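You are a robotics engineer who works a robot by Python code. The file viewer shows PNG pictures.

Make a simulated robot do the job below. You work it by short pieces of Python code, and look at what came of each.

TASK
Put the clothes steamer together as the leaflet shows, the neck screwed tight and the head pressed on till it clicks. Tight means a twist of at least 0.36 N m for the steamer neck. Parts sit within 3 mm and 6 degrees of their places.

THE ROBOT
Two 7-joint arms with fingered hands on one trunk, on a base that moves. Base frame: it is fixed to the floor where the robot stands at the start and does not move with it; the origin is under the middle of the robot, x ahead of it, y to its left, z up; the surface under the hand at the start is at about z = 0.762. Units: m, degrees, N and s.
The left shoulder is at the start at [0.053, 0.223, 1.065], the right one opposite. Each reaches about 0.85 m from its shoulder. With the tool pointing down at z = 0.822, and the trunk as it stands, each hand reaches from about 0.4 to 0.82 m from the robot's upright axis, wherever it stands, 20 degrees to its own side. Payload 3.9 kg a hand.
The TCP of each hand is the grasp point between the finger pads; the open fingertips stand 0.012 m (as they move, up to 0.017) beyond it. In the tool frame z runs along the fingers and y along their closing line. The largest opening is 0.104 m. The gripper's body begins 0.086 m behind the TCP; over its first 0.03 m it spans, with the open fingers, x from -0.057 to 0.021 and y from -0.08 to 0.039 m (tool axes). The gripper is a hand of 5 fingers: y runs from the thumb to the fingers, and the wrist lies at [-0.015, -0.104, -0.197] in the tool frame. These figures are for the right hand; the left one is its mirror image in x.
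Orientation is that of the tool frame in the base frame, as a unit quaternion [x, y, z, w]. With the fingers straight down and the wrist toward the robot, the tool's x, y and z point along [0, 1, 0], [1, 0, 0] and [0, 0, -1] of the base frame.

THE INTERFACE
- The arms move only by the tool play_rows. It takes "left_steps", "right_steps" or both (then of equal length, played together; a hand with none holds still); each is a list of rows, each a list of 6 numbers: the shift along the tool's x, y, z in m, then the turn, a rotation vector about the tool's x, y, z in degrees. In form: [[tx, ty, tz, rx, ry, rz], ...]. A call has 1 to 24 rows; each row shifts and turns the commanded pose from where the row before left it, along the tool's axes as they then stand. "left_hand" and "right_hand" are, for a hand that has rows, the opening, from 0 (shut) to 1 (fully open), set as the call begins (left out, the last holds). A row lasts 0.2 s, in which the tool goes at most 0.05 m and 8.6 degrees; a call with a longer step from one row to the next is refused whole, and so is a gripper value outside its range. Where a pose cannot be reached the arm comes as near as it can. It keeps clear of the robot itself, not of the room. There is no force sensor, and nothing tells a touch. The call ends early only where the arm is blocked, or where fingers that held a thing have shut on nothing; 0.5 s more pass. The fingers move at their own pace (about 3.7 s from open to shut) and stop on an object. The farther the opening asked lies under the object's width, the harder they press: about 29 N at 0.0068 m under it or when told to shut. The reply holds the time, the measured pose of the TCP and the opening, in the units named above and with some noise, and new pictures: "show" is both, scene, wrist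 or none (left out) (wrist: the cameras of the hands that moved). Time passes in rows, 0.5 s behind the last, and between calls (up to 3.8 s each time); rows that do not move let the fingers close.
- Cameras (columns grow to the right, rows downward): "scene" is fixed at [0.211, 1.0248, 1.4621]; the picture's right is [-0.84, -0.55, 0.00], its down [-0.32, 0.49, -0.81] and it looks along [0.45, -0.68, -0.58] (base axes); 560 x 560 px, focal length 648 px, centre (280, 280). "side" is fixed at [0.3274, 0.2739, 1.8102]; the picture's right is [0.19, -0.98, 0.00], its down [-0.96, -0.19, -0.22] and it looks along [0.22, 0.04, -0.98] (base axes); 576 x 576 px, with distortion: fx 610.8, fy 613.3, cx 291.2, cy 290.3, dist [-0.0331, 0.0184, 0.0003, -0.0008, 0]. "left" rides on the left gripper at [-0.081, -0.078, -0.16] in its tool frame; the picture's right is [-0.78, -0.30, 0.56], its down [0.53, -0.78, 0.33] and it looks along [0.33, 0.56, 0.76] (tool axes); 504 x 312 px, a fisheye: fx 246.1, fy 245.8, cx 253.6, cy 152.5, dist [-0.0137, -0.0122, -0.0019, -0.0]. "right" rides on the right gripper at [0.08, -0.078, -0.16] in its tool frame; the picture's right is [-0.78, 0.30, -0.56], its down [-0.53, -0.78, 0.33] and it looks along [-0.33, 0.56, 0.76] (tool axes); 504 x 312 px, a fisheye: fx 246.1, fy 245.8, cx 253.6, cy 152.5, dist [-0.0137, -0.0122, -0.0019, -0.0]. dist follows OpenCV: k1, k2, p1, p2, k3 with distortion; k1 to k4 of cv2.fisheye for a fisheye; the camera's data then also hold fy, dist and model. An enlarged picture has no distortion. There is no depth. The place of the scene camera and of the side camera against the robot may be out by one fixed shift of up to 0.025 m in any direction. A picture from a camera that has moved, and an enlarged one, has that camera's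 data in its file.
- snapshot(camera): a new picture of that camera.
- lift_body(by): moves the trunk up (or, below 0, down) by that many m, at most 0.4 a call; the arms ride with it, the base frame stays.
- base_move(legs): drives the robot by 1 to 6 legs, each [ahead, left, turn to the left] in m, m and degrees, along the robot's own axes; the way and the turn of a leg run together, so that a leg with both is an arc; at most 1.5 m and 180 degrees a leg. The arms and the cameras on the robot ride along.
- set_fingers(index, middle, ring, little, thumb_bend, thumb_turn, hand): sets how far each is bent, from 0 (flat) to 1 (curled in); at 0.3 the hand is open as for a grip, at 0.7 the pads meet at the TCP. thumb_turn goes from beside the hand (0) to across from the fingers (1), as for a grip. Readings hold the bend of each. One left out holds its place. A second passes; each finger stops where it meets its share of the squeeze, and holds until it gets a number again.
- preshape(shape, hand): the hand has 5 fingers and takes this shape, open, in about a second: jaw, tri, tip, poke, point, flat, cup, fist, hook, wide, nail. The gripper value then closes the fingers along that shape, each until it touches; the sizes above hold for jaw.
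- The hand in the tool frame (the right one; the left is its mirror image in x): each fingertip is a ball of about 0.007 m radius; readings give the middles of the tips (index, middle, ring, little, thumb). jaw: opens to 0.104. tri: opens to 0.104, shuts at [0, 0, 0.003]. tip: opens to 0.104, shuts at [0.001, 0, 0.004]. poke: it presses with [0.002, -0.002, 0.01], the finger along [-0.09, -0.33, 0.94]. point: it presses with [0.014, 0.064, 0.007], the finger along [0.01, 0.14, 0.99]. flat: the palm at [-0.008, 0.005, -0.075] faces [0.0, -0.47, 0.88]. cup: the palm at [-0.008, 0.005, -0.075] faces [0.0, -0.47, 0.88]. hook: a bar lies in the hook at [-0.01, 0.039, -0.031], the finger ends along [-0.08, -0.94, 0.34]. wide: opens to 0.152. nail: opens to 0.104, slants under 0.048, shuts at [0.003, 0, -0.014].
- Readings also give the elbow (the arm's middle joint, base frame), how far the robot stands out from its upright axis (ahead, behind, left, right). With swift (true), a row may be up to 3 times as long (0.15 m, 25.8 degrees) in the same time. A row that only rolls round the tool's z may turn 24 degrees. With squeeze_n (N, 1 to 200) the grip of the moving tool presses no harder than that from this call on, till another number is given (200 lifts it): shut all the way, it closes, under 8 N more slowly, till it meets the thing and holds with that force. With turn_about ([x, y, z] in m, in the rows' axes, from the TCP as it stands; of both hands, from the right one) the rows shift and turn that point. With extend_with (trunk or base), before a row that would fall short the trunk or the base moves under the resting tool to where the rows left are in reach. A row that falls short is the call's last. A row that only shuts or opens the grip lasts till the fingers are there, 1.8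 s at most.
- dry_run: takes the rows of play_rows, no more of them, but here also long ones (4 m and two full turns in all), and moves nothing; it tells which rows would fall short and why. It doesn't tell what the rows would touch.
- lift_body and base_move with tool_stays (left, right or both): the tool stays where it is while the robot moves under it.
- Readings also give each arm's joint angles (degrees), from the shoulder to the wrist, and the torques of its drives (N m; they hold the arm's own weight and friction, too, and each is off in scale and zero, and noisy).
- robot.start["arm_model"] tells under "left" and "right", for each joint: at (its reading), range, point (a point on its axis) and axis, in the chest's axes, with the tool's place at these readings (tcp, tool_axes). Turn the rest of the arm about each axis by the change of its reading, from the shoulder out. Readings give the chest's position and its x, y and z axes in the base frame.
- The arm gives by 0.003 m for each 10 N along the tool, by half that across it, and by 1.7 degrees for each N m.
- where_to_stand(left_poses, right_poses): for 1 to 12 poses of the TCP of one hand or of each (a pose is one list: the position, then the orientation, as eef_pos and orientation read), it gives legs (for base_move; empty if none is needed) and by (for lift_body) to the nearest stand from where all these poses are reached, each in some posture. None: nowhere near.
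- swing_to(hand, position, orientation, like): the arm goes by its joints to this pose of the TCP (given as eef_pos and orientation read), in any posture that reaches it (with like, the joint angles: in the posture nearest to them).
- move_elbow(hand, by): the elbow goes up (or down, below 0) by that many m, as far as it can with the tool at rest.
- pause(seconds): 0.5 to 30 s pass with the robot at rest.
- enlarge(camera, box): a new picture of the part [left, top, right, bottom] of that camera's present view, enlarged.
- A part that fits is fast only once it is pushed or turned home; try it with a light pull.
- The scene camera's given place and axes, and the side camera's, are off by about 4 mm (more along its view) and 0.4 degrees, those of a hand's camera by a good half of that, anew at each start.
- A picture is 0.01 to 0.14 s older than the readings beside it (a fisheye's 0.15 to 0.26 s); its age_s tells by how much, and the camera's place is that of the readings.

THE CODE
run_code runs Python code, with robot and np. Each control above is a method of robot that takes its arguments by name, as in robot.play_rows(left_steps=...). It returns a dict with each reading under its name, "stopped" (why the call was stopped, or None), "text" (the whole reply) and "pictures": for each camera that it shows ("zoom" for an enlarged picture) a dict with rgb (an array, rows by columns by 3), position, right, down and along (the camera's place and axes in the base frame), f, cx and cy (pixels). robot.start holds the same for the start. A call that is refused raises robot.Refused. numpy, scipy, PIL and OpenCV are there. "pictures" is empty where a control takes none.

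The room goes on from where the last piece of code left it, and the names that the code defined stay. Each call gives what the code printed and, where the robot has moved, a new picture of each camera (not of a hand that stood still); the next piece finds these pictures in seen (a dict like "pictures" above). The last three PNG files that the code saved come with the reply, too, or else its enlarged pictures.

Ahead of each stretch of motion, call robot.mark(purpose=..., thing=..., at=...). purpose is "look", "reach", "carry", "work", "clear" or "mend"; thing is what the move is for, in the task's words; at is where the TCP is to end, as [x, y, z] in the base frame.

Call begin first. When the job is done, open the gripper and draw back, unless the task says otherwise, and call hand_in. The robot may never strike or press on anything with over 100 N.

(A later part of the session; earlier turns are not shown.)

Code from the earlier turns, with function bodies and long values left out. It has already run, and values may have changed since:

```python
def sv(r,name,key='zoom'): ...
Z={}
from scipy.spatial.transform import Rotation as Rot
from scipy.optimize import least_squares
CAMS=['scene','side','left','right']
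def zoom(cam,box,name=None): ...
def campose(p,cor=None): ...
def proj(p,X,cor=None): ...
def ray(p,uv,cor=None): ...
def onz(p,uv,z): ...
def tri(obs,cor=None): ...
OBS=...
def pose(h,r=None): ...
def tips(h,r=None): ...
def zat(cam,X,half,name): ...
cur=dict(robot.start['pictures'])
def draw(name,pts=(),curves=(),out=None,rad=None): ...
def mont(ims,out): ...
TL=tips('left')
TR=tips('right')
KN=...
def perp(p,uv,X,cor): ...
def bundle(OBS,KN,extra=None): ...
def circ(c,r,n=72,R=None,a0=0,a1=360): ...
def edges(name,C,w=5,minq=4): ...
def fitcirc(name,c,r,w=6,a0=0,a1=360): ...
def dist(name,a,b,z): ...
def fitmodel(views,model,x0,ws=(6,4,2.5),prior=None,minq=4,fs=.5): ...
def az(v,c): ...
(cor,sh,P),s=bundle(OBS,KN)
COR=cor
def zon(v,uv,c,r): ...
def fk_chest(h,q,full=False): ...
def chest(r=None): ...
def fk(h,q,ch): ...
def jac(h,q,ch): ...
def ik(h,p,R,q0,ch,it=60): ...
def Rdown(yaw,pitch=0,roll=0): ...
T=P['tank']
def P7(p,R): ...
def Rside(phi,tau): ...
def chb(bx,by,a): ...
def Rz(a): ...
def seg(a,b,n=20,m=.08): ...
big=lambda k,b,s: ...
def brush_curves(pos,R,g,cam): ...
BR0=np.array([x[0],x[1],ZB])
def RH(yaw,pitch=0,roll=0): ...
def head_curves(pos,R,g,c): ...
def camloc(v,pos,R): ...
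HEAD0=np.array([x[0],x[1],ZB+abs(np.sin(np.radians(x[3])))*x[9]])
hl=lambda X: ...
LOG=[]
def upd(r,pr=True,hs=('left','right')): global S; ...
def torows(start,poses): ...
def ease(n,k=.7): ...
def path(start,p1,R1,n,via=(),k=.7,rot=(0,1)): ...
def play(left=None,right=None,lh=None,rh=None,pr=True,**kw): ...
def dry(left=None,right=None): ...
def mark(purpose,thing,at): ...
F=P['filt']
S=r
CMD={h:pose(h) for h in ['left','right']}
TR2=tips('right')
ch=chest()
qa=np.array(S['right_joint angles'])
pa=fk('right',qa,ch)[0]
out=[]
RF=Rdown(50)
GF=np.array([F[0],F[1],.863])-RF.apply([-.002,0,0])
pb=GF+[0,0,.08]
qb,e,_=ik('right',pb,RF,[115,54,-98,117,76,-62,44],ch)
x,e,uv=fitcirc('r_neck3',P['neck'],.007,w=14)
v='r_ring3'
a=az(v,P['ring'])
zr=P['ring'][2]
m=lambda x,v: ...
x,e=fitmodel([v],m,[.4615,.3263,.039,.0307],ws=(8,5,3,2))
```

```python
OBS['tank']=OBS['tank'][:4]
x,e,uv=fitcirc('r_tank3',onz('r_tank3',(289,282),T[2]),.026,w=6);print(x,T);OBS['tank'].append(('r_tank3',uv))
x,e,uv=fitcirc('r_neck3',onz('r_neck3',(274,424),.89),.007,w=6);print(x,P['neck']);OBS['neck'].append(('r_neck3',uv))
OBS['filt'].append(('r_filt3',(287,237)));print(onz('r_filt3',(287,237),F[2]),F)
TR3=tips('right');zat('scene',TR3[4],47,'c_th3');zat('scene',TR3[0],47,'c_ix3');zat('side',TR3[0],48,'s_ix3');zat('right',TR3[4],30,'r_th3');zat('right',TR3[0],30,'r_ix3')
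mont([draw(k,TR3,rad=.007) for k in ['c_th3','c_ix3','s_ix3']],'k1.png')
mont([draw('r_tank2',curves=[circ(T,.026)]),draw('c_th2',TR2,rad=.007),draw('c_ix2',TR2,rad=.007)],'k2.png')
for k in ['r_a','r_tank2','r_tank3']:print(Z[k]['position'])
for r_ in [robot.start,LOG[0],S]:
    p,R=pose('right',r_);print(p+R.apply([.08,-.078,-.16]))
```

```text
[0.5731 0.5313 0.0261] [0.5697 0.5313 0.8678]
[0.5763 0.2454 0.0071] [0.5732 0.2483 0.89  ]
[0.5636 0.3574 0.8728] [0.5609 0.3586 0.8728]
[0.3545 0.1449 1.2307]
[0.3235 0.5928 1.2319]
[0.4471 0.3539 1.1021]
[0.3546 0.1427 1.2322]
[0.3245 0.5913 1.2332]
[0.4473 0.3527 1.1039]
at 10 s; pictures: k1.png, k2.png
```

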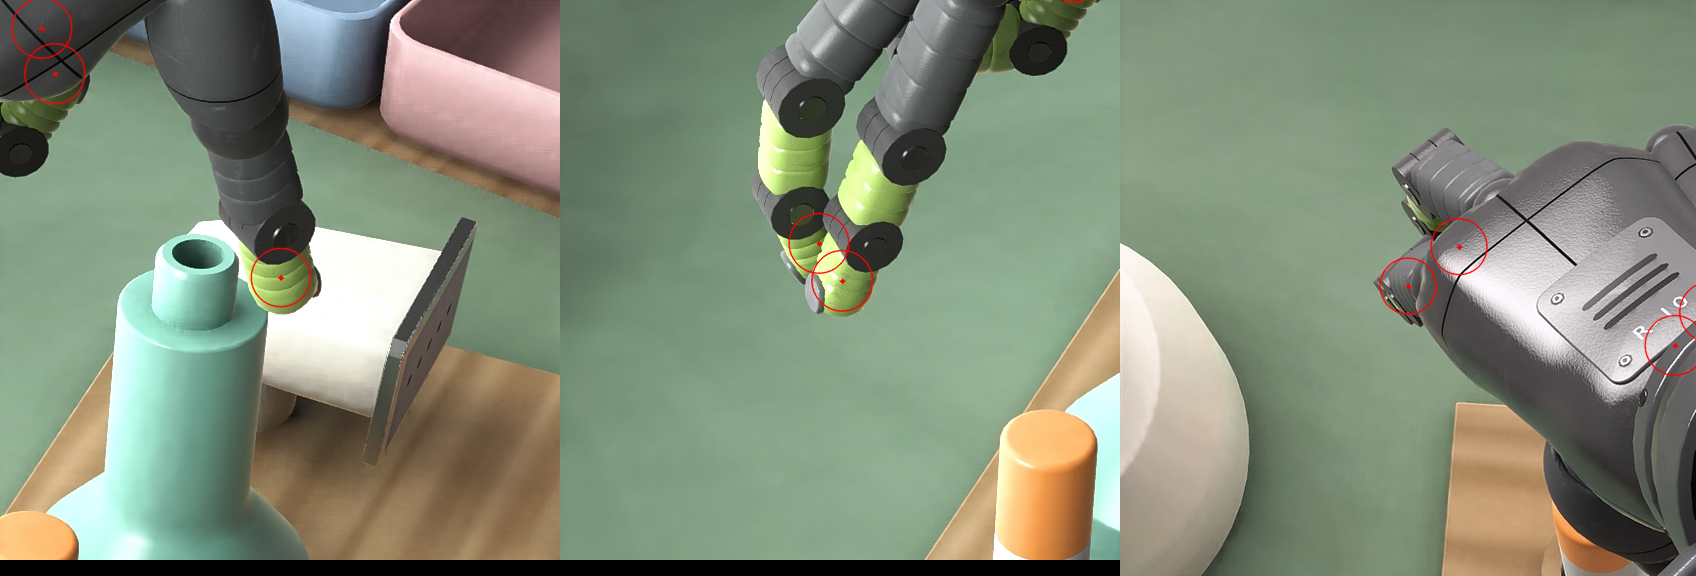

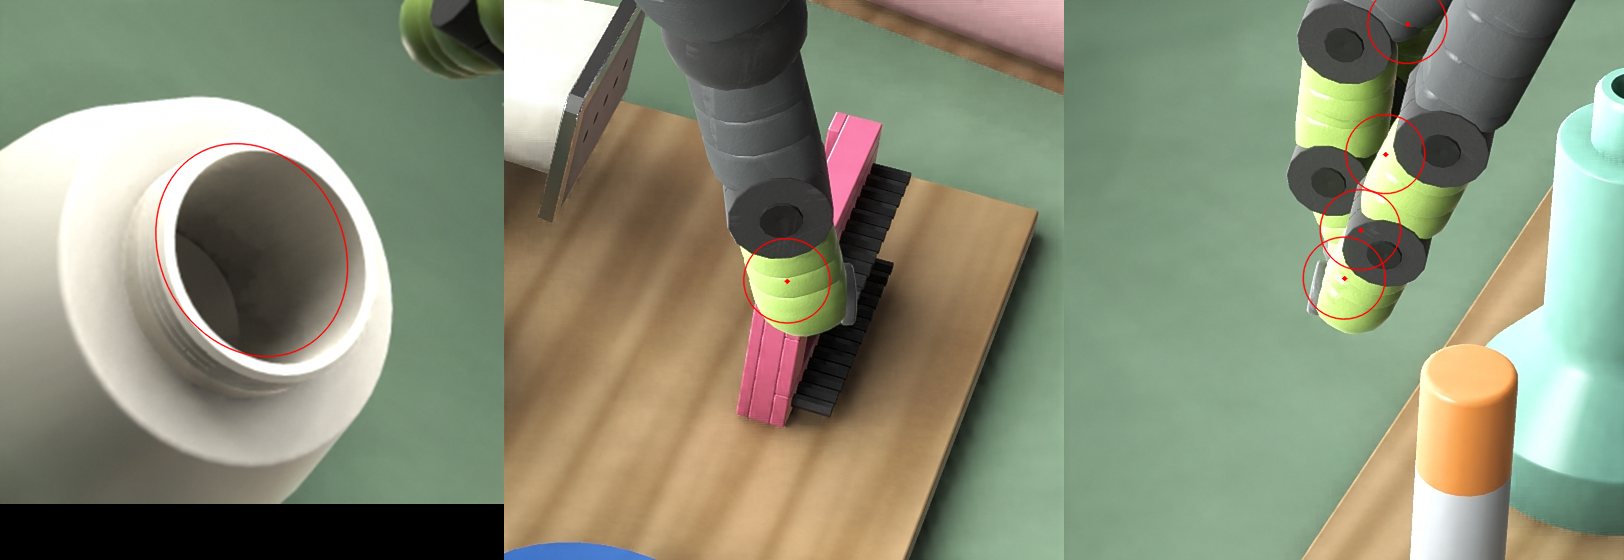

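```python
x,e,uv=fitcirc('r_tank2',onz('r_tank2',(271,257),T[2]),.026,w=6);print(x,T);OBS['tank'].append(('r_tank2',uv))
OBS['BFL'].append(('r_filt3',(213,-2)))
KN+=[('c_th3',(278,280),TR3[4]),('c_ix3',(282,287),TR3[0]),('c_th2',(293,291),TR2[4]),('c_ix2',(293,293),TR2[0])]
COR0={k:v.copy() for k,v in COR.items()};P0=dict(P)
(cor,sh,P),s=bundle(OBS,KN);COR=cor
print(sh,s.cost);print(s.x[:24].reshape(4,6))
for k,o in OBS.items(): print(k,*tri(o),((P[k]-P0[k])*1000).round(1))
for k,uv,X in KN: print(k,(np.linalg.norm(perp(Z[k],uv,X,cor))*1000).round(1),end='; ')
```

```text
[0.5724 0.5269 0.0261] [0.5697 0.5313 0.8678]
[ 0.0054 -0.0016  0.0061] 30.58311265455339
[[-0.0014 -0.0024  0.0026  0.0065  0.0041  0.0022]
 [-0.0011  0.0023  0.0011  0.0033 -0.0026 -0.0026]
 [-0.0009 -0.0004  0.0027  0.0099 -0.0038 -0.0036]
 [ 0.0009 -0.0004 -0.0011  0.0007  0.0004  0.0049]]
BFL [0.6099 0.4144 0.7702] [0.9941 0.1217 1.0999] [ 1.1 -0.7  3.4]
BNL [0.3924 0.3865 0.7687] [0.0663 0.4742 0.7108 0.4729] [1.7 0.5 3.4]
BNR [0.4347 0.0704 0.7698] [0.2799 0.2904 0.066  0.1453] [0.7 2.7 3.4]
BFR [0.6512 0.0993 0.771 ] [0.3555 0.3555] [-0.5  1.9  3.4]
neck [0.573  0.249  0.8928] [0.1214 0.1938 0.0734 0.1809 0.0522] [-0.2  0.7  2.8]
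filt [0.5611 0.3588 0.8756] [0.4375 0.2318 0.1483 0.3292 0.1223] [0.2 0.2 2.8]
tank [0.5703 0.5302 0.8709] [0.3241 0.2896 0.3307 0.0933 0.4899 0.6571] [ 0.6 -1.1  3.1]
ring [0.4627 0.327  0.7835] [0.0273 0.1728 0.1292 0.1578 0.2432] [1.2 0.7 3.1]
hole [0.5463 0.1402 0.8084] [0.1376 0.2533 0.3562] [-0.2  1.8  3.9]
brTR [0.4702 0.1237 0.8197] [0.4284 0.2474 0.5141] [0.4 2.  3.1]
rail1 [0.4141 0.337  0.7788] [0.0829 0.3073 0.1629 0.1648] [1.5 0.8 3. ]
rail2 [0.419  0.3015 0.7787] [0.1004 0.4541 0.5532 0.2488] [1.4 1.  3. ]
l_th 0.7; l_ix 1.6; l_ix 0.5; l_ix 0.5; r_th 1.5; r_ix 2.1; r_ix 0.9; r_ix 2.3; c_lh 0.4; c_lh 0.9; c_lh 1.0; c_rh 0.8; c_rh 0.7; s_lth 1.3; s_lh 2.2; s_rh 1.3; c_th3 1.2; c_ix3 0.7; c_th2 1.4; c_ix2 2.8;
at 10 s; pictures: none, as the robot has not moved
```

```python
def campose(p,cor=None):
    cor=cor or COR;c=cor[p['cam']]
    if '_R' not in p:
        U,_,V=np.linalg.svd(np.array([p['right'],p['down'],p['along']]).T);p['_R']=U@V
    R=p['_R'];t=np.array(p['position'])+R@c[:3];R=R@Rot.from_rotvec(c[3:]).as_matrix()
    st=cor.get(p.get('st'))
    if st is not None:
        Q=Rot.from_rotvec(st[3:]).as_matrix();o=STO[p['st']];t=o+Q@(t-o)+st[:3];R=Q@R
    return t,R
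STO={'L0':pose('left',robot.start)[0],'R0':pose('right',robot.start)[0],'R2':pose('right',LOG[0])[0],'R3':pose('right')[0]}
for k,p in Z.items():
    if p['cam']=='left':p['st']='L0'
    if p['cam']=='right':p['st']={'2':'R2','3':'R3'}.get(k[-1],'R0')
def stof(X):
    for nm,A in (('L0',TL),('R0',TR),('R2',TR2),('R3',TR3)):
        if np.linalg.norm(A-X,axis=1).min()<1e-9:return nm
KN=[k[:3]+(stof(k[2]),) for k in KN]
def bundle(OBS,KN,sp=.0007,sa=.002):
    names=list(OBS);sts=list(STO);ns=len(sts)
    def unpack(x):
        cor={c:x[6*i:6*i+6].copy() for i,c in enumerate(CAMS)};sh=x[24:27];od=x[27:30]
        for c in ['scene','side']:
            p=cur[c];R=np.array([p['right'],p['down'],p['along']]);cor[c][:3]+=R@sh
        for i,s in enumerate(sts):
            cor[s]=x[30+6*i:36+6*i].copy()
            if s in('L0','R0'):cor[s]+=np.r_[np.array([od[0],od[1],0])+np.cross([0,0,od[2]],STO[s]),0,0,od[2]]
        return cor,sh,dict(zip(names,x[30+6*ns:].reshape(-1,3)))
    def f(x):
        cor,sh,P=unpack(x);r=[];cp={}
        def pe(k,uv,X):
            p=Z[k]
            if k not in cp:cp[k]=campose(p,cor)
            t,R=cp[k];d=R@np.array([(uv[0]-p['cx'])/p['f'],(uv[1]-p['cy'])/p['f'],1]);d/=np.sqrt(d@d);v=X-t;return v-d*(v@d)
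        for i,c in enumerate(CAMS):
            s=np.array([.003,.003,.005,.005,.005,.005])*(1 if i<2 else .6);r.append(x[6*i:6*i+6]/s)
        r.append(sh/.015);r.append(x[27:30]/[.002,.002,.003]);r.append(x[30:30+6*ns]/np.tile([sp]*3+[sa]*3,ns))
        for n in names:
            for k,uv in OBS[n]: r.append(pe(k,uv,P[n])/(.0002 if n[:4] in('tank','neck','ring') else .0005))
        for k,uv,X,st in KN:
            c=cor[st];r.append(pe(k,uv,X+c[:3]+np.cross(c[3:],X-STO[st]))/.001)
        zs=np.array([P[n][2] for n in ['BFL','BNL','BNR','BFR']]);r.append((zs-zs.mean())/.0003)
        return np.concatenate(r)
    x0=np.r_[np.zeros(30+6*ns),np.concatenate([tri(OBS[n])[0] for n in names])]
    s=least_squares(f,x0,loss='soft_l1',x_scale=.001,max_nfev=25)
    return unpack(s.x),s
(cor,sh,P),s=bundle(OBS,KN);COR=cor
print(sh,s.cost,'odo',s.x[27:30]);print(s.x[:24].reshape(4,6));print(s.x[30:54].reshape(4,6))
for k,o in OBS.items(): print(k,*tri(o),((P[k]-P0[k])*1000).round(1))
```

```text
[ 0.009  -0.0022  0.0072] 24.197765244523453 odo [ 0.0013 -0.0007 -0.0015]
[[-0.0015 -0.0018  0.0027  0.0046  0.0067 -0.0004]
 [-0.0009  0.0019  0.0003 -0.0002 -0.0025 -0.0037]
 [-0.001  -0.0015  0.0016  0.0026 -0.0022 -0.0022]
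 [ 0.0021  0.0006 -0.001   0.0017 -0.002   0.0026]]
[[ 0.0001 -0.0001  0.0004 -0.0002 -0.0012  0.0002]
 [ 0.      0.     -0.0001  0.      0.0003 -0.    ]
 [-0.0001  0.0004  0.0001  0.001  -0.0006  0.0008]
 [-0.0001 -0.0003 -0.0005  0.0001  0.0014 -0.0001]]
BFL [0.6106 0.4133 0.7684] [0.8056 0.0895 0.8897] [ 1.5 -1.8  2.2]
BNL [0.3927 0.385  0.7678] [0.0076 0.3484 0.6213 0.4244] [ 2.1 -1.   2.2]
BNR [0.4353 0.068  0.7686] [0.3549 0.4915 0.1515 0.3363] [1.4 0.3 2.2]
BFR [0.6521 0.0974 0.7702] [0.3245 0.3245] [ 0.6 -0.   2.2]
neck [0.5743 0.2474 0.8917] [0.0447 0.0327 0.0672 0.0827 0.0556] [ 1.  -1.   1.6]
filt [0.5621 0.3574 0.8745] [0.446  0.2436 0.2145 0.3165 0.2909] [ 1.2 -1.2  1.8]
tank [0.5711 0.5294 0.8699] [0.0218 0.0283 0.0257 0.1001 0.1083 0.056 ] [ 1.3 -1.8  2.2]
ring [0.4632 0.3254 0.7825] [0.0445 0.0699 0.0742 0.0676 0.0281] [ 1.7 -0.9  2.1]
hole [0.5475 0.1381 0.8067] [0.0737 0.1503 0.2035] [ 1.  -0.3  2.2]
brTR [0.4711 0.1215 0.8184] [0.3561 0.2831 0.4986] [ 1.4 -0.2  1.8]
rail1 [0.4145 0.3353 0.7779] [0.1139 0.4339 0.2424 0.2002] [ 1.9 -0.9  2. ]
rail2 [0.4194 0.2998 0.7777] [0.0717 0.5339 0.6142 0.2692] [ 1.8 -0.8  2.1]
at 10 s; pictures: none, as the robot has not moved
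```

```python
F=P['filt'];T=P['tank']
dP=P['hole']-P0['hole'];HEAD0=HEAD0+dP;BR0=BR0+(P['brTR']-P0['brTR']);ZB=.769
GF=np.array([F[0],F[1],F[2]-.010])
RL=Rside(-50,18);GL=np.array([T[0],T[1],.820])-.008*np.array([np.cos(np.radians(-50)),np.sin(np.radians(-50)),0])
preL=GL-RL.apply([0,0,.075])
pl=path(CMD['left'],preL,RL,18,via=[preL-RL.apply([0,0,.15])+[0,0,.03]])
print(np.abs(np.array(torows(CMD['left'],pl))).max(0),np.linalg.norm(np.array(torows(CMD['left'],pl))[:,3:],axis=1).max())
pr_=path(CMD['right'],GF,RF,12,via=[GF+[0,0,.04]]);pr_+=[pr_[-1]]*6
dry(left=pl,right=pr_)
q=S['left_joint angles']
for p,R in pl[1::2]:
    q,e,pts=ik('left',p,R,q,chest(),12);print(q.round(),pts[3][0].round(2),pts[5][0].round(2))
```

```text
[0.0241 0.0114 0.0333 0.8502 4.7344 1.1576] 4.947444366000623
every row is in reach
left fingertips at the last pose, as now bent (base frame): [[0.567, 0.624, 0.849], [0.565, 0.628, 0.832], [0.56, 0.636, 0.817], [0.543, 0.651, 0.809], [0.476, 0.551, 0.843]]
right fingertips at the last pose, as now bent (base frame): [[0.593, 0.407, 0.861], [0.607, 0.397, 0.86], [0.576, 0.335, 0.914], [0.583, 0.327, 0.919], [0.524, 0.312, 0.862]]
[   7.   72.   52.  114.   86. -105.   15.] [-0.08  0.86  0.98] [0.09 0.9  1.22]
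[  5.  71.  48. 118.  88. -97.  25.] [-0.09  0.86  0.97] [0.12 0.88 1.2 ]
[  4.  70.  41. 122.  87. -85.  36.] [-0.09  0.86  0.97] [0.15 0.86 1.16]
[  4.  72.  27. 127.  83. -70.  49.] [-0.08  0.86  0.97] [0.18 0.83 1.12]
[ 16.  76.   0. 129.  73. -51.  66.] [-0.07  0.87  0.99] [0.22 0.8  1.07]
[ 28.  63. -18. 128.  56. -49.  78.] [-0.02  0.86  0.93] [0.25 0.76 1.01]
[ 27.  49. -23. 125.  42. -46.  84.] [0.01 0.82 0.86] [0.28 0.72 0.96]
[ 25.  38. -25. 120.  32. -42.  87.] [0.03 0.78 0.82] [0.3  0.69 0.92]
[ 22.  31. -26. 116.  27. -36.  88.] [0.04 0.74 0.79] [0.32 0.67 0.89]
at 10 s; pictures: scene, side
```

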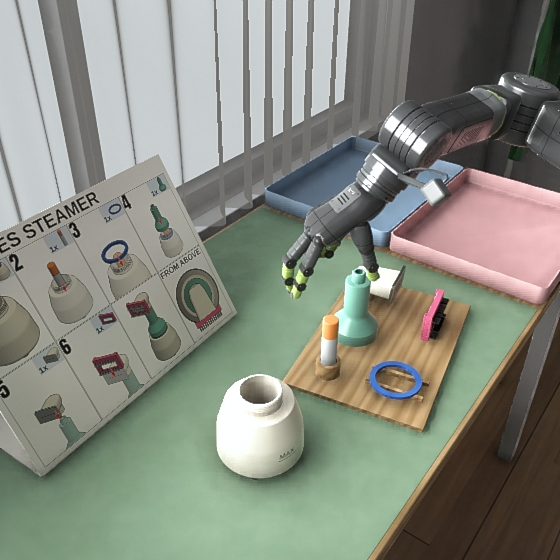

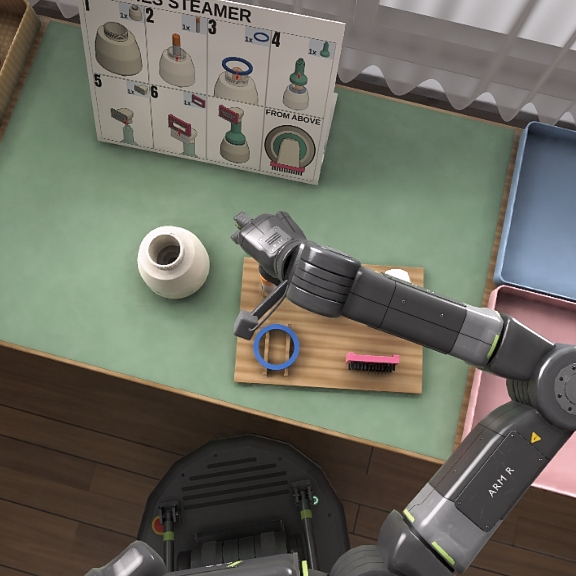

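```python
mark('reach','filter',GF)
upd(robot.preshape(shape='wide',hand='left'),False)
r=play(left=pl,right=pr_,rh=.42)
print(r['left_fingertips'],r['right_fingertips'],r['left_elbow'],r['chest position'])
def snap(*cams):
    for c in cams:cur[c]=robot.snapshot(camera=c)['pictures'][c]
def look(X,halfs,tag):
    out=[]
    for c,h in halfs.items():
        if c in('left','right'):snap(c)
        nm={'scene':'c','side':'s','left':'l','right':'r'}[c]+'_'+tag;zat(c,np.array(X,float),h,nm);out.append(nm)
    return out
V=look(GF,dict(scene=47,right=45),'g1');mont([draw(v,tips('right')[[0,1,4]],curves=[circ(F,.0115)],rad=.007) for v in V],'m1.png')
```

```text
left t 15.3 [0.5203 0.5917 0.8441] err mm [0.2 1.5 0.9] deg [ 0.08 -0.08 -0.07] gap 0.1513 bend [0.14, 0.16, 0.13, 0.0, 0.0, 1.0] 
   q [19.1, 23.3, -18.3, 116.8, 32.1, -41.2, 75.5] tq [8.39, 3.76, 4.1, 3.53, -0.22, 0.77, -0.1]
right t 15.3 [0.5619 0.3581 0.8639] err mm [-0.2  0.6 -0.7] deg [0.   0.   0.01] gap 0.0434 bend [0.53, 0.54, 0.95, 0.96, 0.53, 1.0] 
   q [99.1, 55.2, -91.1, 117.5, 67.8, -58.9, 38.6] tq [13.95, -0.15, 7.9, 0.44, -0.38, 0.63, -0.07]
[[-0.0066, 0.0823, -0.0145], [0.0119, 0.0832, -0.0131], [0.0279, 0.0848, -0.0171], [0.0461, 0.0781, -0.0379], [-0.0009, -0.0838, -0.0145]] [[0.0086, 0.029, 0.0038], [-0.009, 0.0286, 0.0039], [-0.0253, -0.0065, -0.0561], [-0.0367, -0.0077, -0.0622], [-0.0001, -0.029, 0.0033]] [0.0422, 0.7061, 0.7698] [0.0536, 0.3407, 1.0701]
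at 15 s; pictures: scene, right, left, side, m1.png
```

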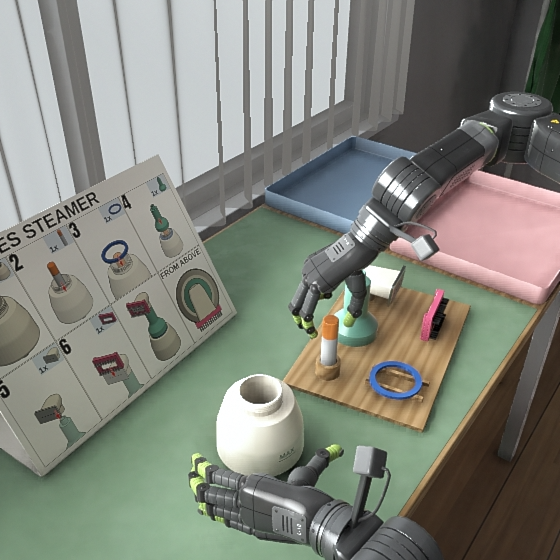

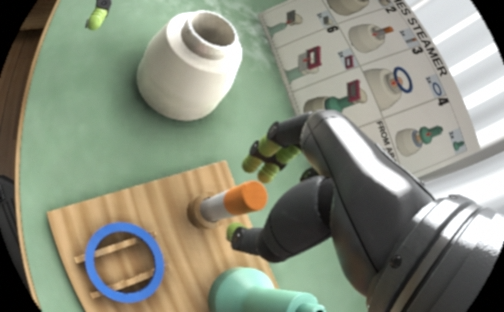

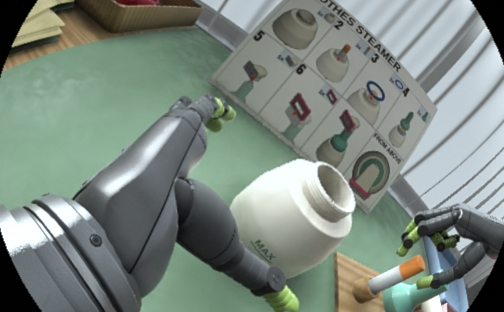

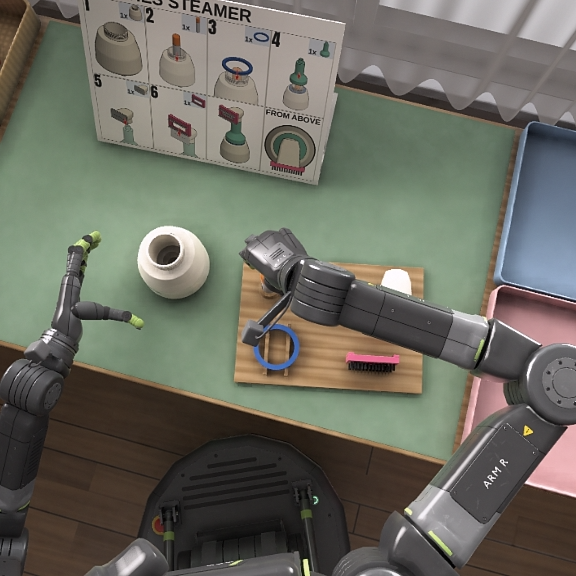

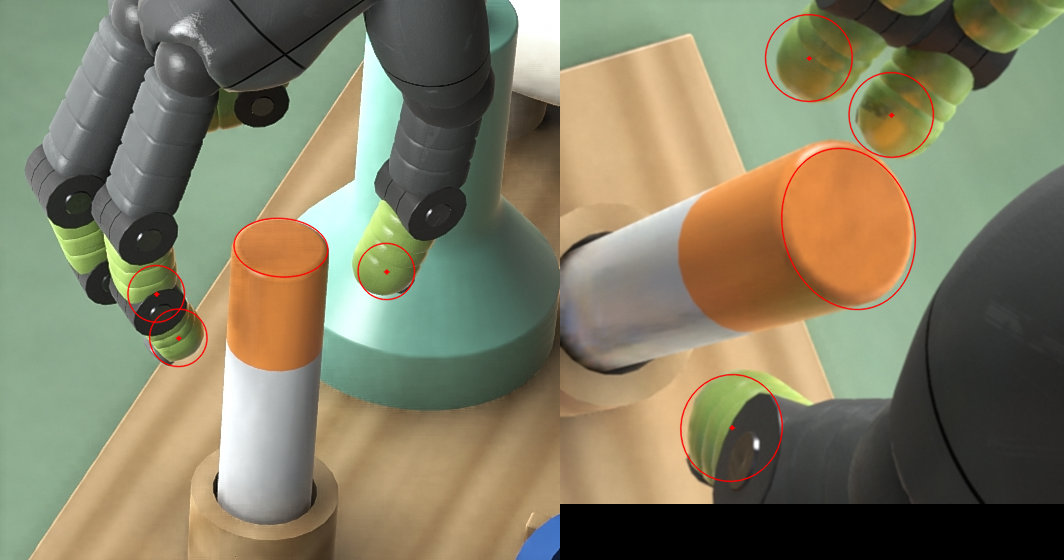

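```python
r=play(right=[CMD['right']],rh=0,squeeze_n=12)
print(r['right_fingertips'])
V=look(GF-[0,0,.025],dict(scene=47,right=50),'g2');mont([draw(v,curves=[circ(F,.0115)]) for v in V],'m1.png')
```

```text
right t 17.5 [0.562  0.358  0.8639] err mm [-0.1  0.5 -0.7] deg [0.   0.   0.01] gap 0.0178 bend [0.64, 0.66, 0.99, 1.0, 0.62, 1.0] 
   q [99.1, 55.2, -91.1, 117.5, 67.8, -58.9, 38.7] tq [13.34, -0.1, 7.89, 0.5, -0.49, 0.8, -0.03]
[[0.0089, 0.0148, 0.0044], [-0.0082, 0.0133, 0.0026], [-0.0253, -0.0068, -0.0617], [-0.0358, -0.0081, -0.0668], [0.0005, -0.0167, 0.0036]]
at 18 s; pictures: scene, right, side, m1.png
```

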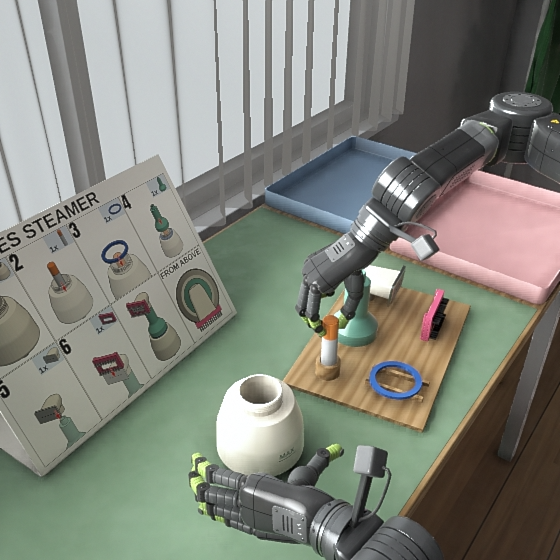

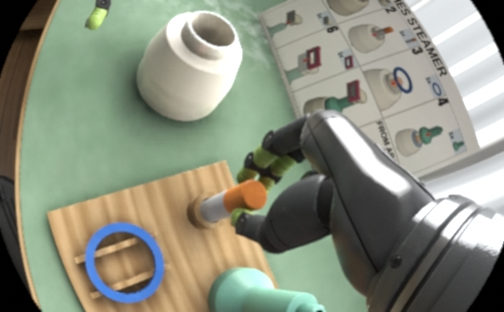

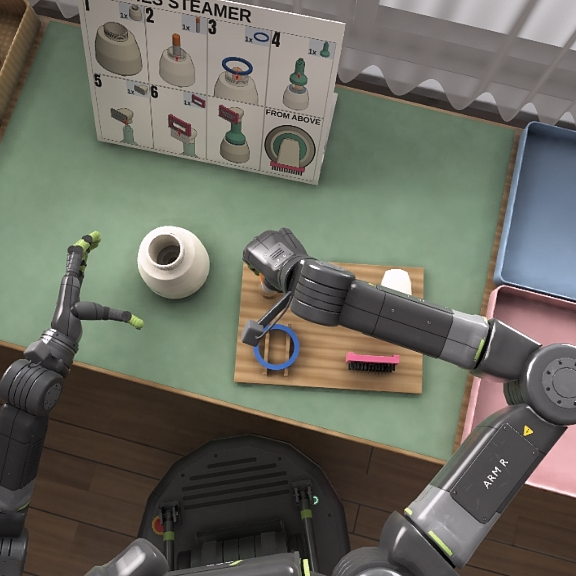

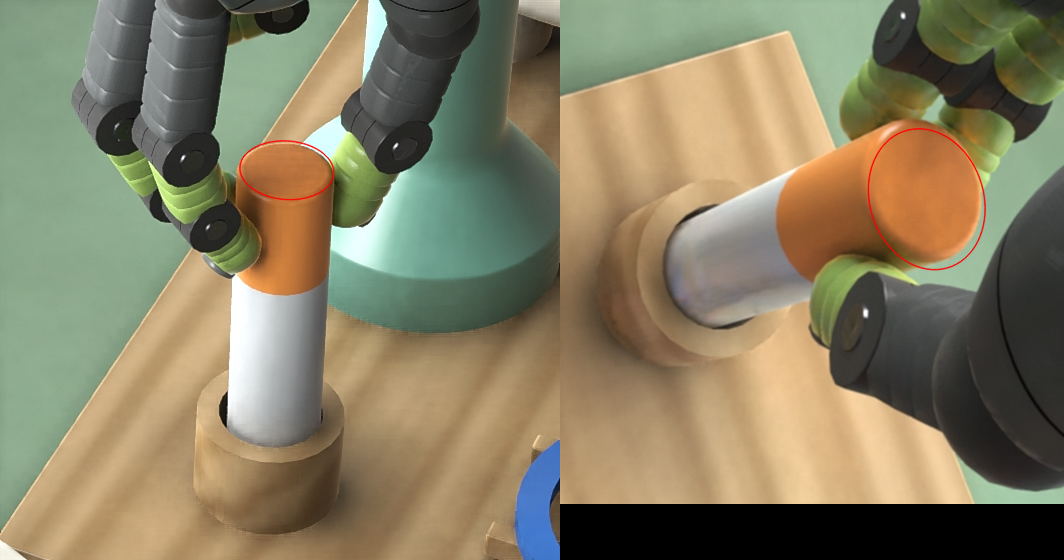

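```python
end=np.array([T[0],T[1],.985])
mark('carry','filter',[T[0],T[1],.872])
a=[(GF+[0,0,z],RF) for z in (.004,.013,.026,.043)]
b=path(a[-1],end,RF,12,via=[GF+[0,0,.15],[F[0],F[1]+.05,1.01],end+[0,0,.03]],k=.4)
print([p.round(3) for p,R in b])
r=play(right=a+b)
V=look(end-[0,0,.05],dict(scene=62,right=55,left=85),'g3')
mont([Z[v]['rgb'] for v in V],'m1.png')
```

```text
[array([0.562, 0.358, 0.922]), array([0.562, 0.36 , 0.939]), array([0.562, 0.365, 0.959]), array([0.562, 0.375, 0.978]), array([0.563, 0.393, 0.993]), array([0.564, 0.416, 1.002]), array([0.565, 0.44 , 1.006]), array([0.567, 0.463, 1.007]), array([0.568, 0.485, 1.005]), array([0.569, 0.505, 1.002]), array([0.571, 0.522, 0.996]), array([0.571, 0.529, 0.985])]
STOPPED stopped in row 12 (right hand): the held thing left the tool; the commanded pose is now the measured one
right t 20.3 [0.5653 0.4587 1.0066] err mm [ -5.8 -70.7  21.6] deg [-0.36  0.01 -0.13] gap 0.0003 bend [0.7, 0.71, 0.95, 0.96, 0.7, 1.0] 
   q [112.9, 35.0, -83.6, 100.5, 81.9, -72.8, 38.7] tq [15.41, 0.18, 7.86, -1.05, -0.59, 0.7, -0.01]
at 21 s; pictures: scene, right, side, m1.png
```

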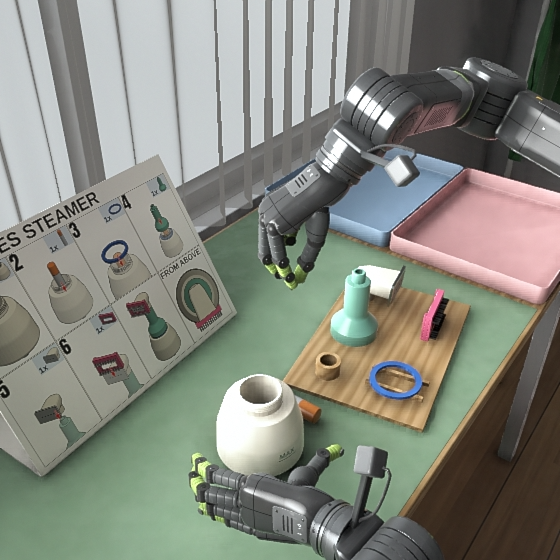

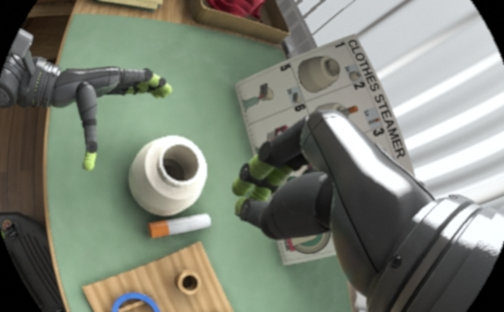

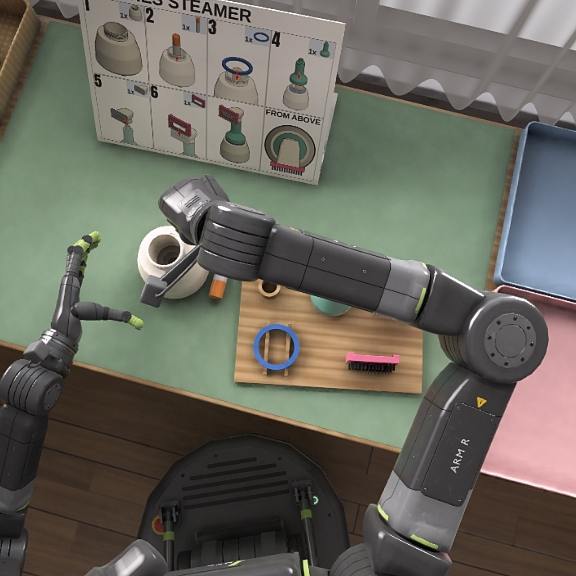

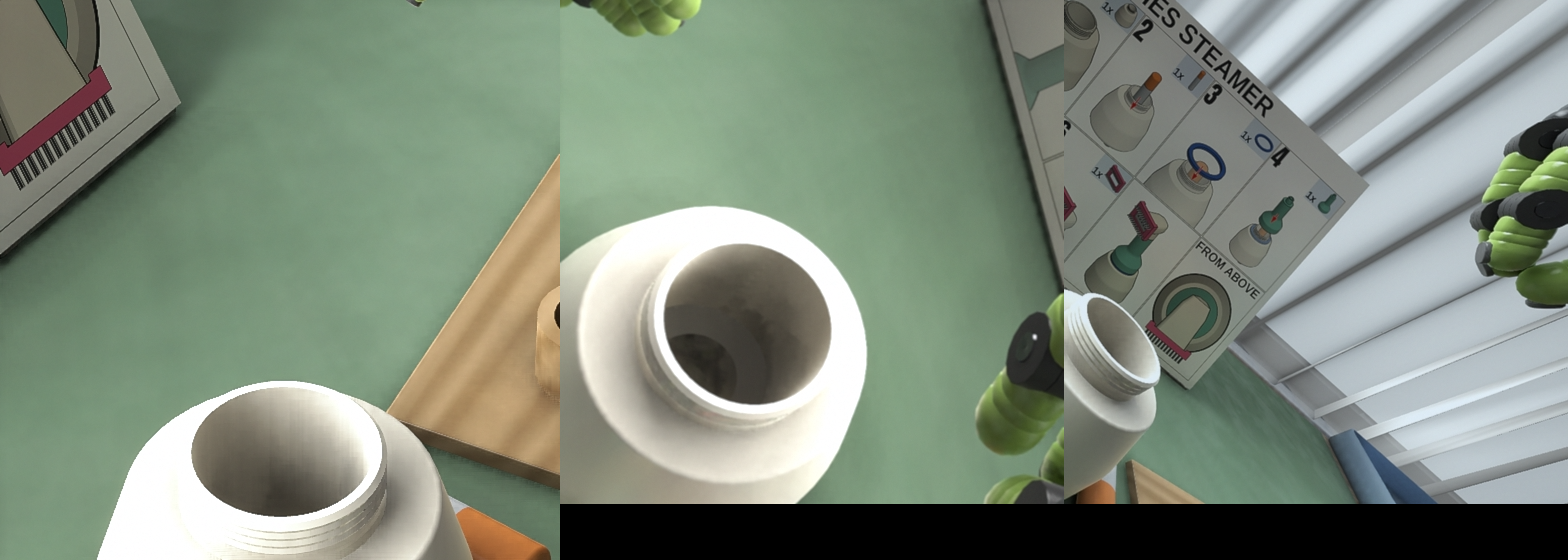

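```python
CMD['right']=pose('right');print(S['text'])
V=look([.57,.447,.775],dict(scene=47,right=45,left=50,side=48),'f1')
mont([Z[v]['rgb'] for v in V[:2]],'m1.png');mont([Z[v]['rgb'] for v in V[2:]],'m2.png')
o=[]
for v in ['c_g3','r_g3','l_g3']:
    x,e,uv=fitcirc(v,T,.026,w=5);print(v,x,T);o.append((v,uv))
print(tri(o))
```

```text
time_s: 20.3
left_eef_pos: [0.5199, 0.5907, 0.8439]
left_orientation: [0.342, 0.733, -0.248, 0.533]
left_finger_gap: 0.1513
left_shape: wide
left_bend: [0.14, 0.16, 0.13, 0.0, 0.0, 1.0]
left_fingertips: [[-0.0066, 0.0823, -0.0145], [0.0119, 0.0832, -0.0131], [0.0279, 0.0848, -0.0171], [0.0461, 0.0781, -0.0379], [-0.0009, -0.0838, -0.0145]]
left_joint angles: [18.9, 23.3, -18.3, 116.7, 32.1, -41.0, 75.5]
left_joint torques: [8.12, 4.23, 3.99, 4.38, -0.07, 0.93, -0.13]
left_elbow: [0.0407, 0.7055, 0.7745]
right_eef_pos: [0.5653, 0.4587, 1.0066]
right_orientation: [0.343, 0.939, -0.003, 0.001]
right_finger_gap: 0.0003
right_shape: tri
right_bend: [0.7, 0.71, 0.95, 0.96, 0.7, 1.0]
right_fingertips: [[0.0094, 0.0068, 0.0036], [-0.0081, 0.0037, 0.0049], [-0.0255, -0.0059, -0.0549], [-0.036, -0.0087, -0.0616], [0.0001, -0.0075, 0.0033]]
right_joint angles: [112.9, 35.0, -83.6, 100.5, 81.9, -72.8, 38.7]
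right_joint torques: [15.41, 0.18, 7.86, -1.05, -0.59, 0.7, -0.01]
right_elbow: [0.4762, 0.0753, 1.1382]
right joints allow a turn about the tool's z of: [150.0, -110.0]
trunk travel left (down, up): [-0.189, 0.203]
robot x, y, heading: [0.0375, 0.3374, 20.0]
stands out: [0.622, 0.419, 0.418, 0.461]
chest position: [0.0528, 0.3416, 1.0711]
chest axes: [[0.9296, 0.3373, -0.1487], [-0.3412, 0.94, -0.0009], [0.1395, 0.0515, 0.9889]]
stopped in row 12 (right hand): the held thing left the tool; the commanded pose is now the measured one
c_g3 [0.5711 0.5295 0.0259] [0.5711 0.5294 0.8699]
r_g3 [0.5721 0.5305 0.0258] [0.5711 0.5294 0.8699]
l_g3 [0.5699 0.5297 0.0272] [0.5711 0.5294 0.8699]
(array([0.5712, 0.5298, 0.87  ]), array([0.2171, 1.0339, 0.859 ]))
at 21 s; pictures: m1.png, m2.png
```

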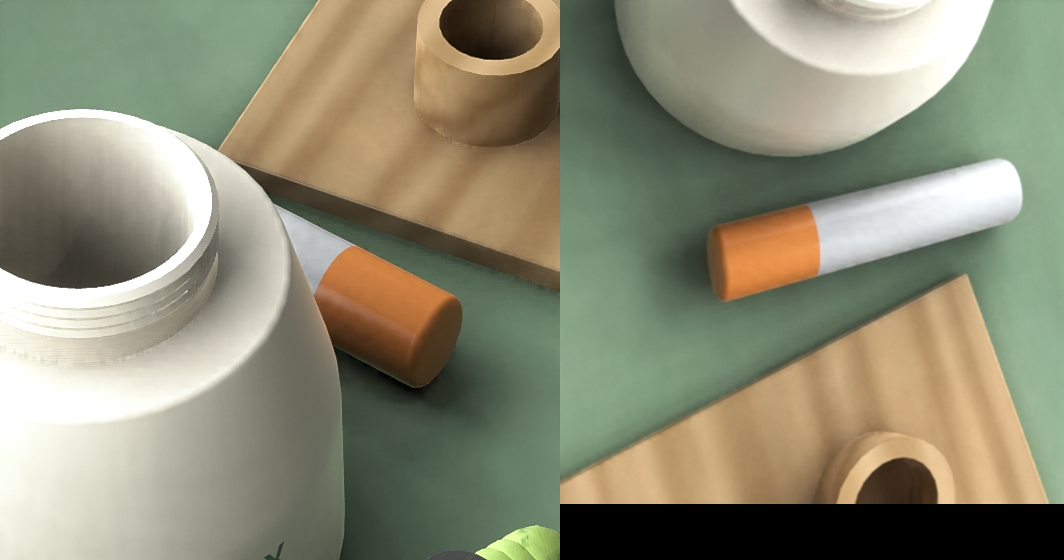

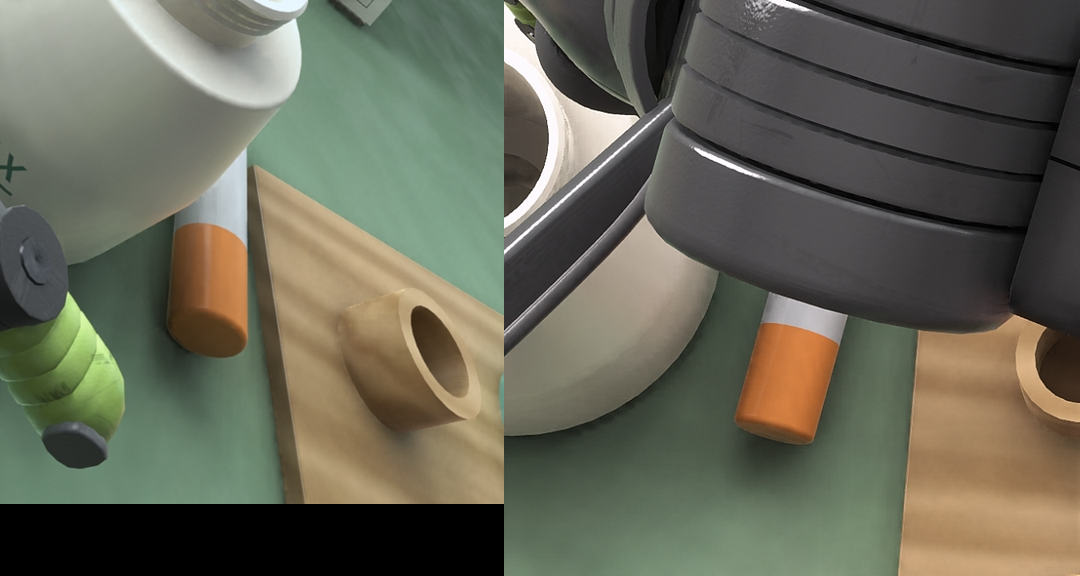

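```python
e0=tri([('c_f1',(436,342)),('r_f1',(158,262)),('l_f1',(206,337)),('s_f1',(271,433))]);print(e0)
e1=onz('r_f1',(449,190),e0[0][2]);print(e1,np.linalg.norm(e1-e0[0]))
def cyl_sil(a,b,r,cam,n=25):
    a=np.array(a);b=np.array(b);u=(b-a)/np.linalg.norm(b-a);w=cam-a;w=w-u*(w@u);D=np.linalg.norm(w);w/=D;s=np.cross(u,w);c=r/D
    return [seg(a+r*(c*w+sg*np.sqrt(1-c*c)*s),b+r*(c*w+sg*np.sqrt(1-c*c)*s),n,.02) for sg in (1,-1)]
V=look([.57,.447,.775],dict(scene=47,right=45),'f2')
mont([draw(v,curves=cyl_sil(e0[0],e1,.012,campose(Z[v])[0])) for v in V],'m1.png')
pR,RR=pose('right')
V=look(pR+[0,0,.035],dict(scene=60,right=70,left=45),'hand')
mont([draw(v,tips('right'),rad=.007) for v in V],'m2.png')
# finger joints from the earlier picture (gap 0.043), on their tool-x planes
rg=LOG[-3];pg,Rg=pose('right',rg);print(rg['right_finger_gap'])
def ontool(v,uv,x,p,R):
    t,d=ray(Z[v],uv);t=R.inv().apply(t-p);d=R.inv().apply(d);return t+d*(x-t[0])/d[0]
for nm,uv,x in [('ix DIP',(160,315),.015),('ix PIP',(149,238),.016),('ix MCP',(180,65),.012),('mid PIP',(75,203),-.002),('mid DIP',(103,284),-.002),('mid MCP',(115,15),-.01),('th IP',(438,213),.008),('th MCP',(450,90),0),('ring DIP',(262,104),-.02)]:
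    print(nm,ontool('c_g1',uv,x,pg,Rg))
```

```text
(array([0.5281, 0.4432, 0.7717]), array([1.6836, 1.3126, 1.4419, 0.6018]))
[0.6329 0.4385 0.7717] 0.10483694406026284
0.0434
ix DIP [ 0.015   0.0364 -0.0103]
ix PIP [ 0.016   0.0404 -0.0356]
ix MCP [ 0.012   0.0329 -0.0818]
mid PIP [-0.002   0.0528 -0.0354]
mid DIP [-0.002   0.0451 -0.0086]
mid MCP [-0.01    0.0413 -0.0826]
th IP [ 0.008  -0.0378 -0.0194]
th MCP [ 0.     -0.0418 -0.0503]
ring DIP [-0.02   -0.0012 -0.0405]
at 21 s; pictures: m1.png, m2.png
```

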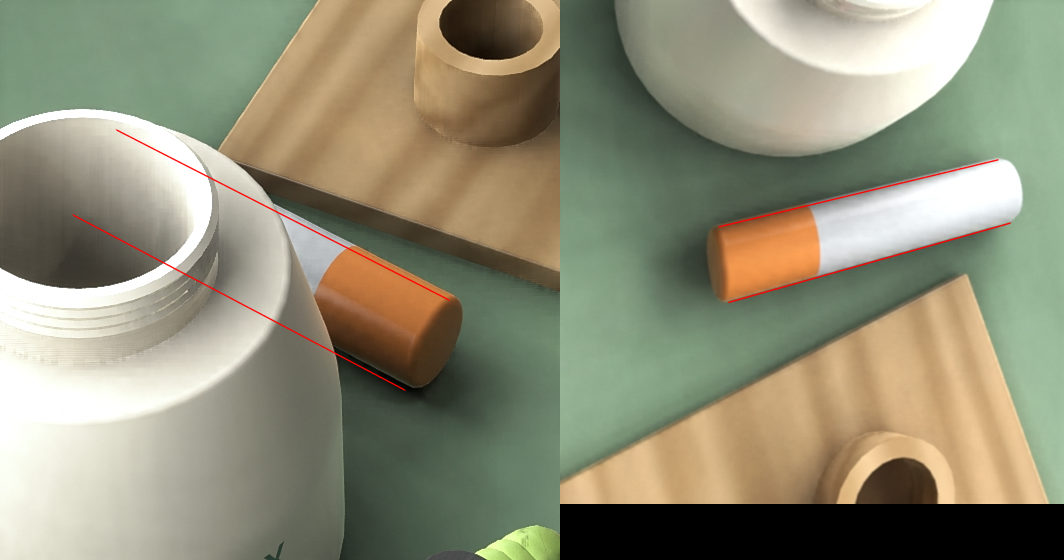

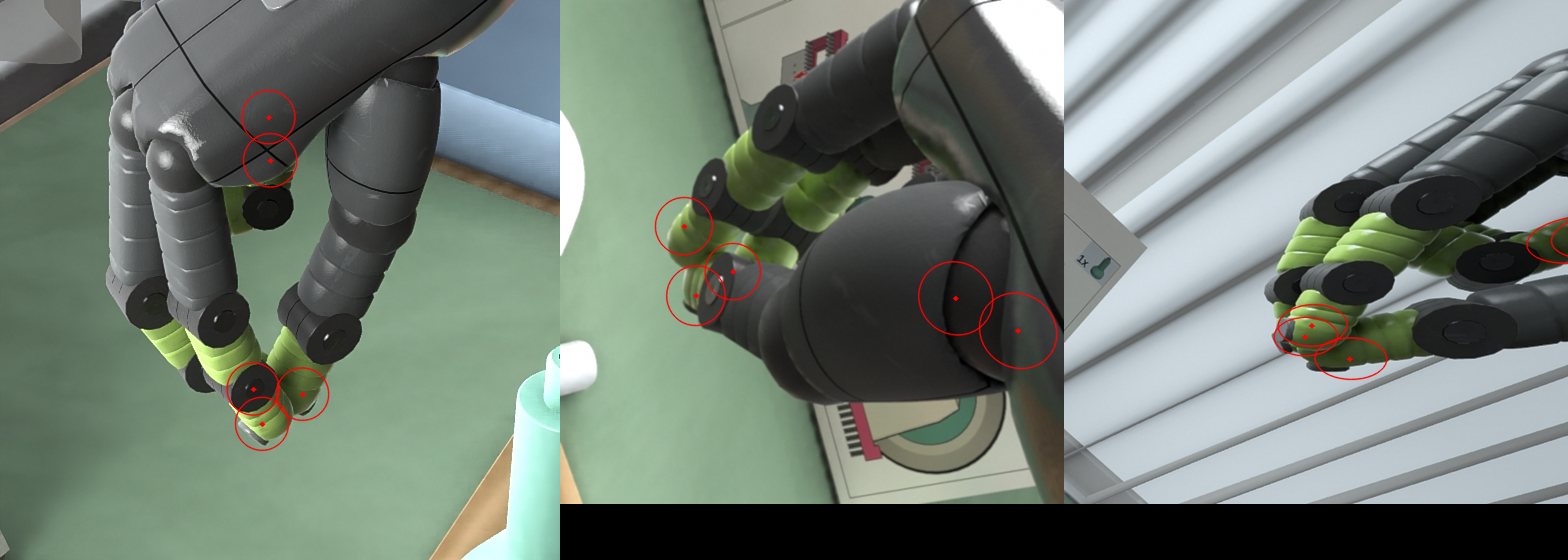

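```python
T=np.array([.5712,.5296,.870])
RL=Rside(-60,15);u=np.array([np.cos(np.radians(-60)),np.sin(np.radians(-60)),0])
GL=np.array([T[0],T[1],.818])-.002*u
pl=path(CMD['left'],GL,RL,8,via=[GL-RL.apply([0,0,.035])],rot=(0,.7))
mark('mend','tank',GL)
r=play(left=pl)
r=play(left=[CMD['left']],lh=.6,squeeze_n=18)
print(r['left_fingertips'])
def tankpos(tag,T0,halfs=dict(scene=47,right=40,left=60),w=8):
    V=look(T0,halfs,tag);o=[]
    for v in V:
        x,e,uv=fitcirc(v,T0,.026,w=w);print(v,x,round(e,3));o.append((v,uv))
    mont([draw(v,curves=[circ(T0,.026)]) for v in V],'m1.png')
    return tri(o) if len(o)>1 else None
print(tankpos('t1',T))
```

```text
left t 23.2 [0.5703 0.5302 0.8185] err mm [ 0.1 -1.1  0.5] deg [ 0.22 -0.01 -0.2 ] gap 0.1513 bend [0.14, 0.16, 0.13, 0.0, 0.0, 1.0] 
   q [29.1, 20.5, -30.1, 100.8, 45.5, -30.5, 64.4] tq [9.76, 1.56, 4.66, 3.94, -0.16, 0.76, -0.05]
left t 25.0 [0.5716 0.533  0.8185] err mm [1.4 1.7 0.5] deg [ 0.35 -0.66  0.01] gap 0.1042 bend [0.32, 0.31, 0.31, 0.34, 0.38, 1.0] 
   q [29.1, 20.7, -30.0, 100.8, 45.6, -30.1, 64.1] tq [9.7, 1.15, 2.82, 5.26, 0.63, 0.51, 0.12]
[[-0.0058, 0.0564, 0.0028], [0.0104, 0.0571, 0.0043], [0.0279, 0.0592, -0.0003], [0.0431, 0.0533, -0.017], [-0.0005, -0.0631, -0.0006]]
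c_t1 [0.5701 0.529  0.0259] 0.009
r_t1 [0.5703 0.5294 0.0259] 0.002
l_t1 [0.57   0.5302 0.0273] 0.134
(array([0.5703, 0.5295, 0.87  ]), array([0.4974, 0.0998, 0.5483]))
at 25 s; pictures: scene, left, side, m1.png
```

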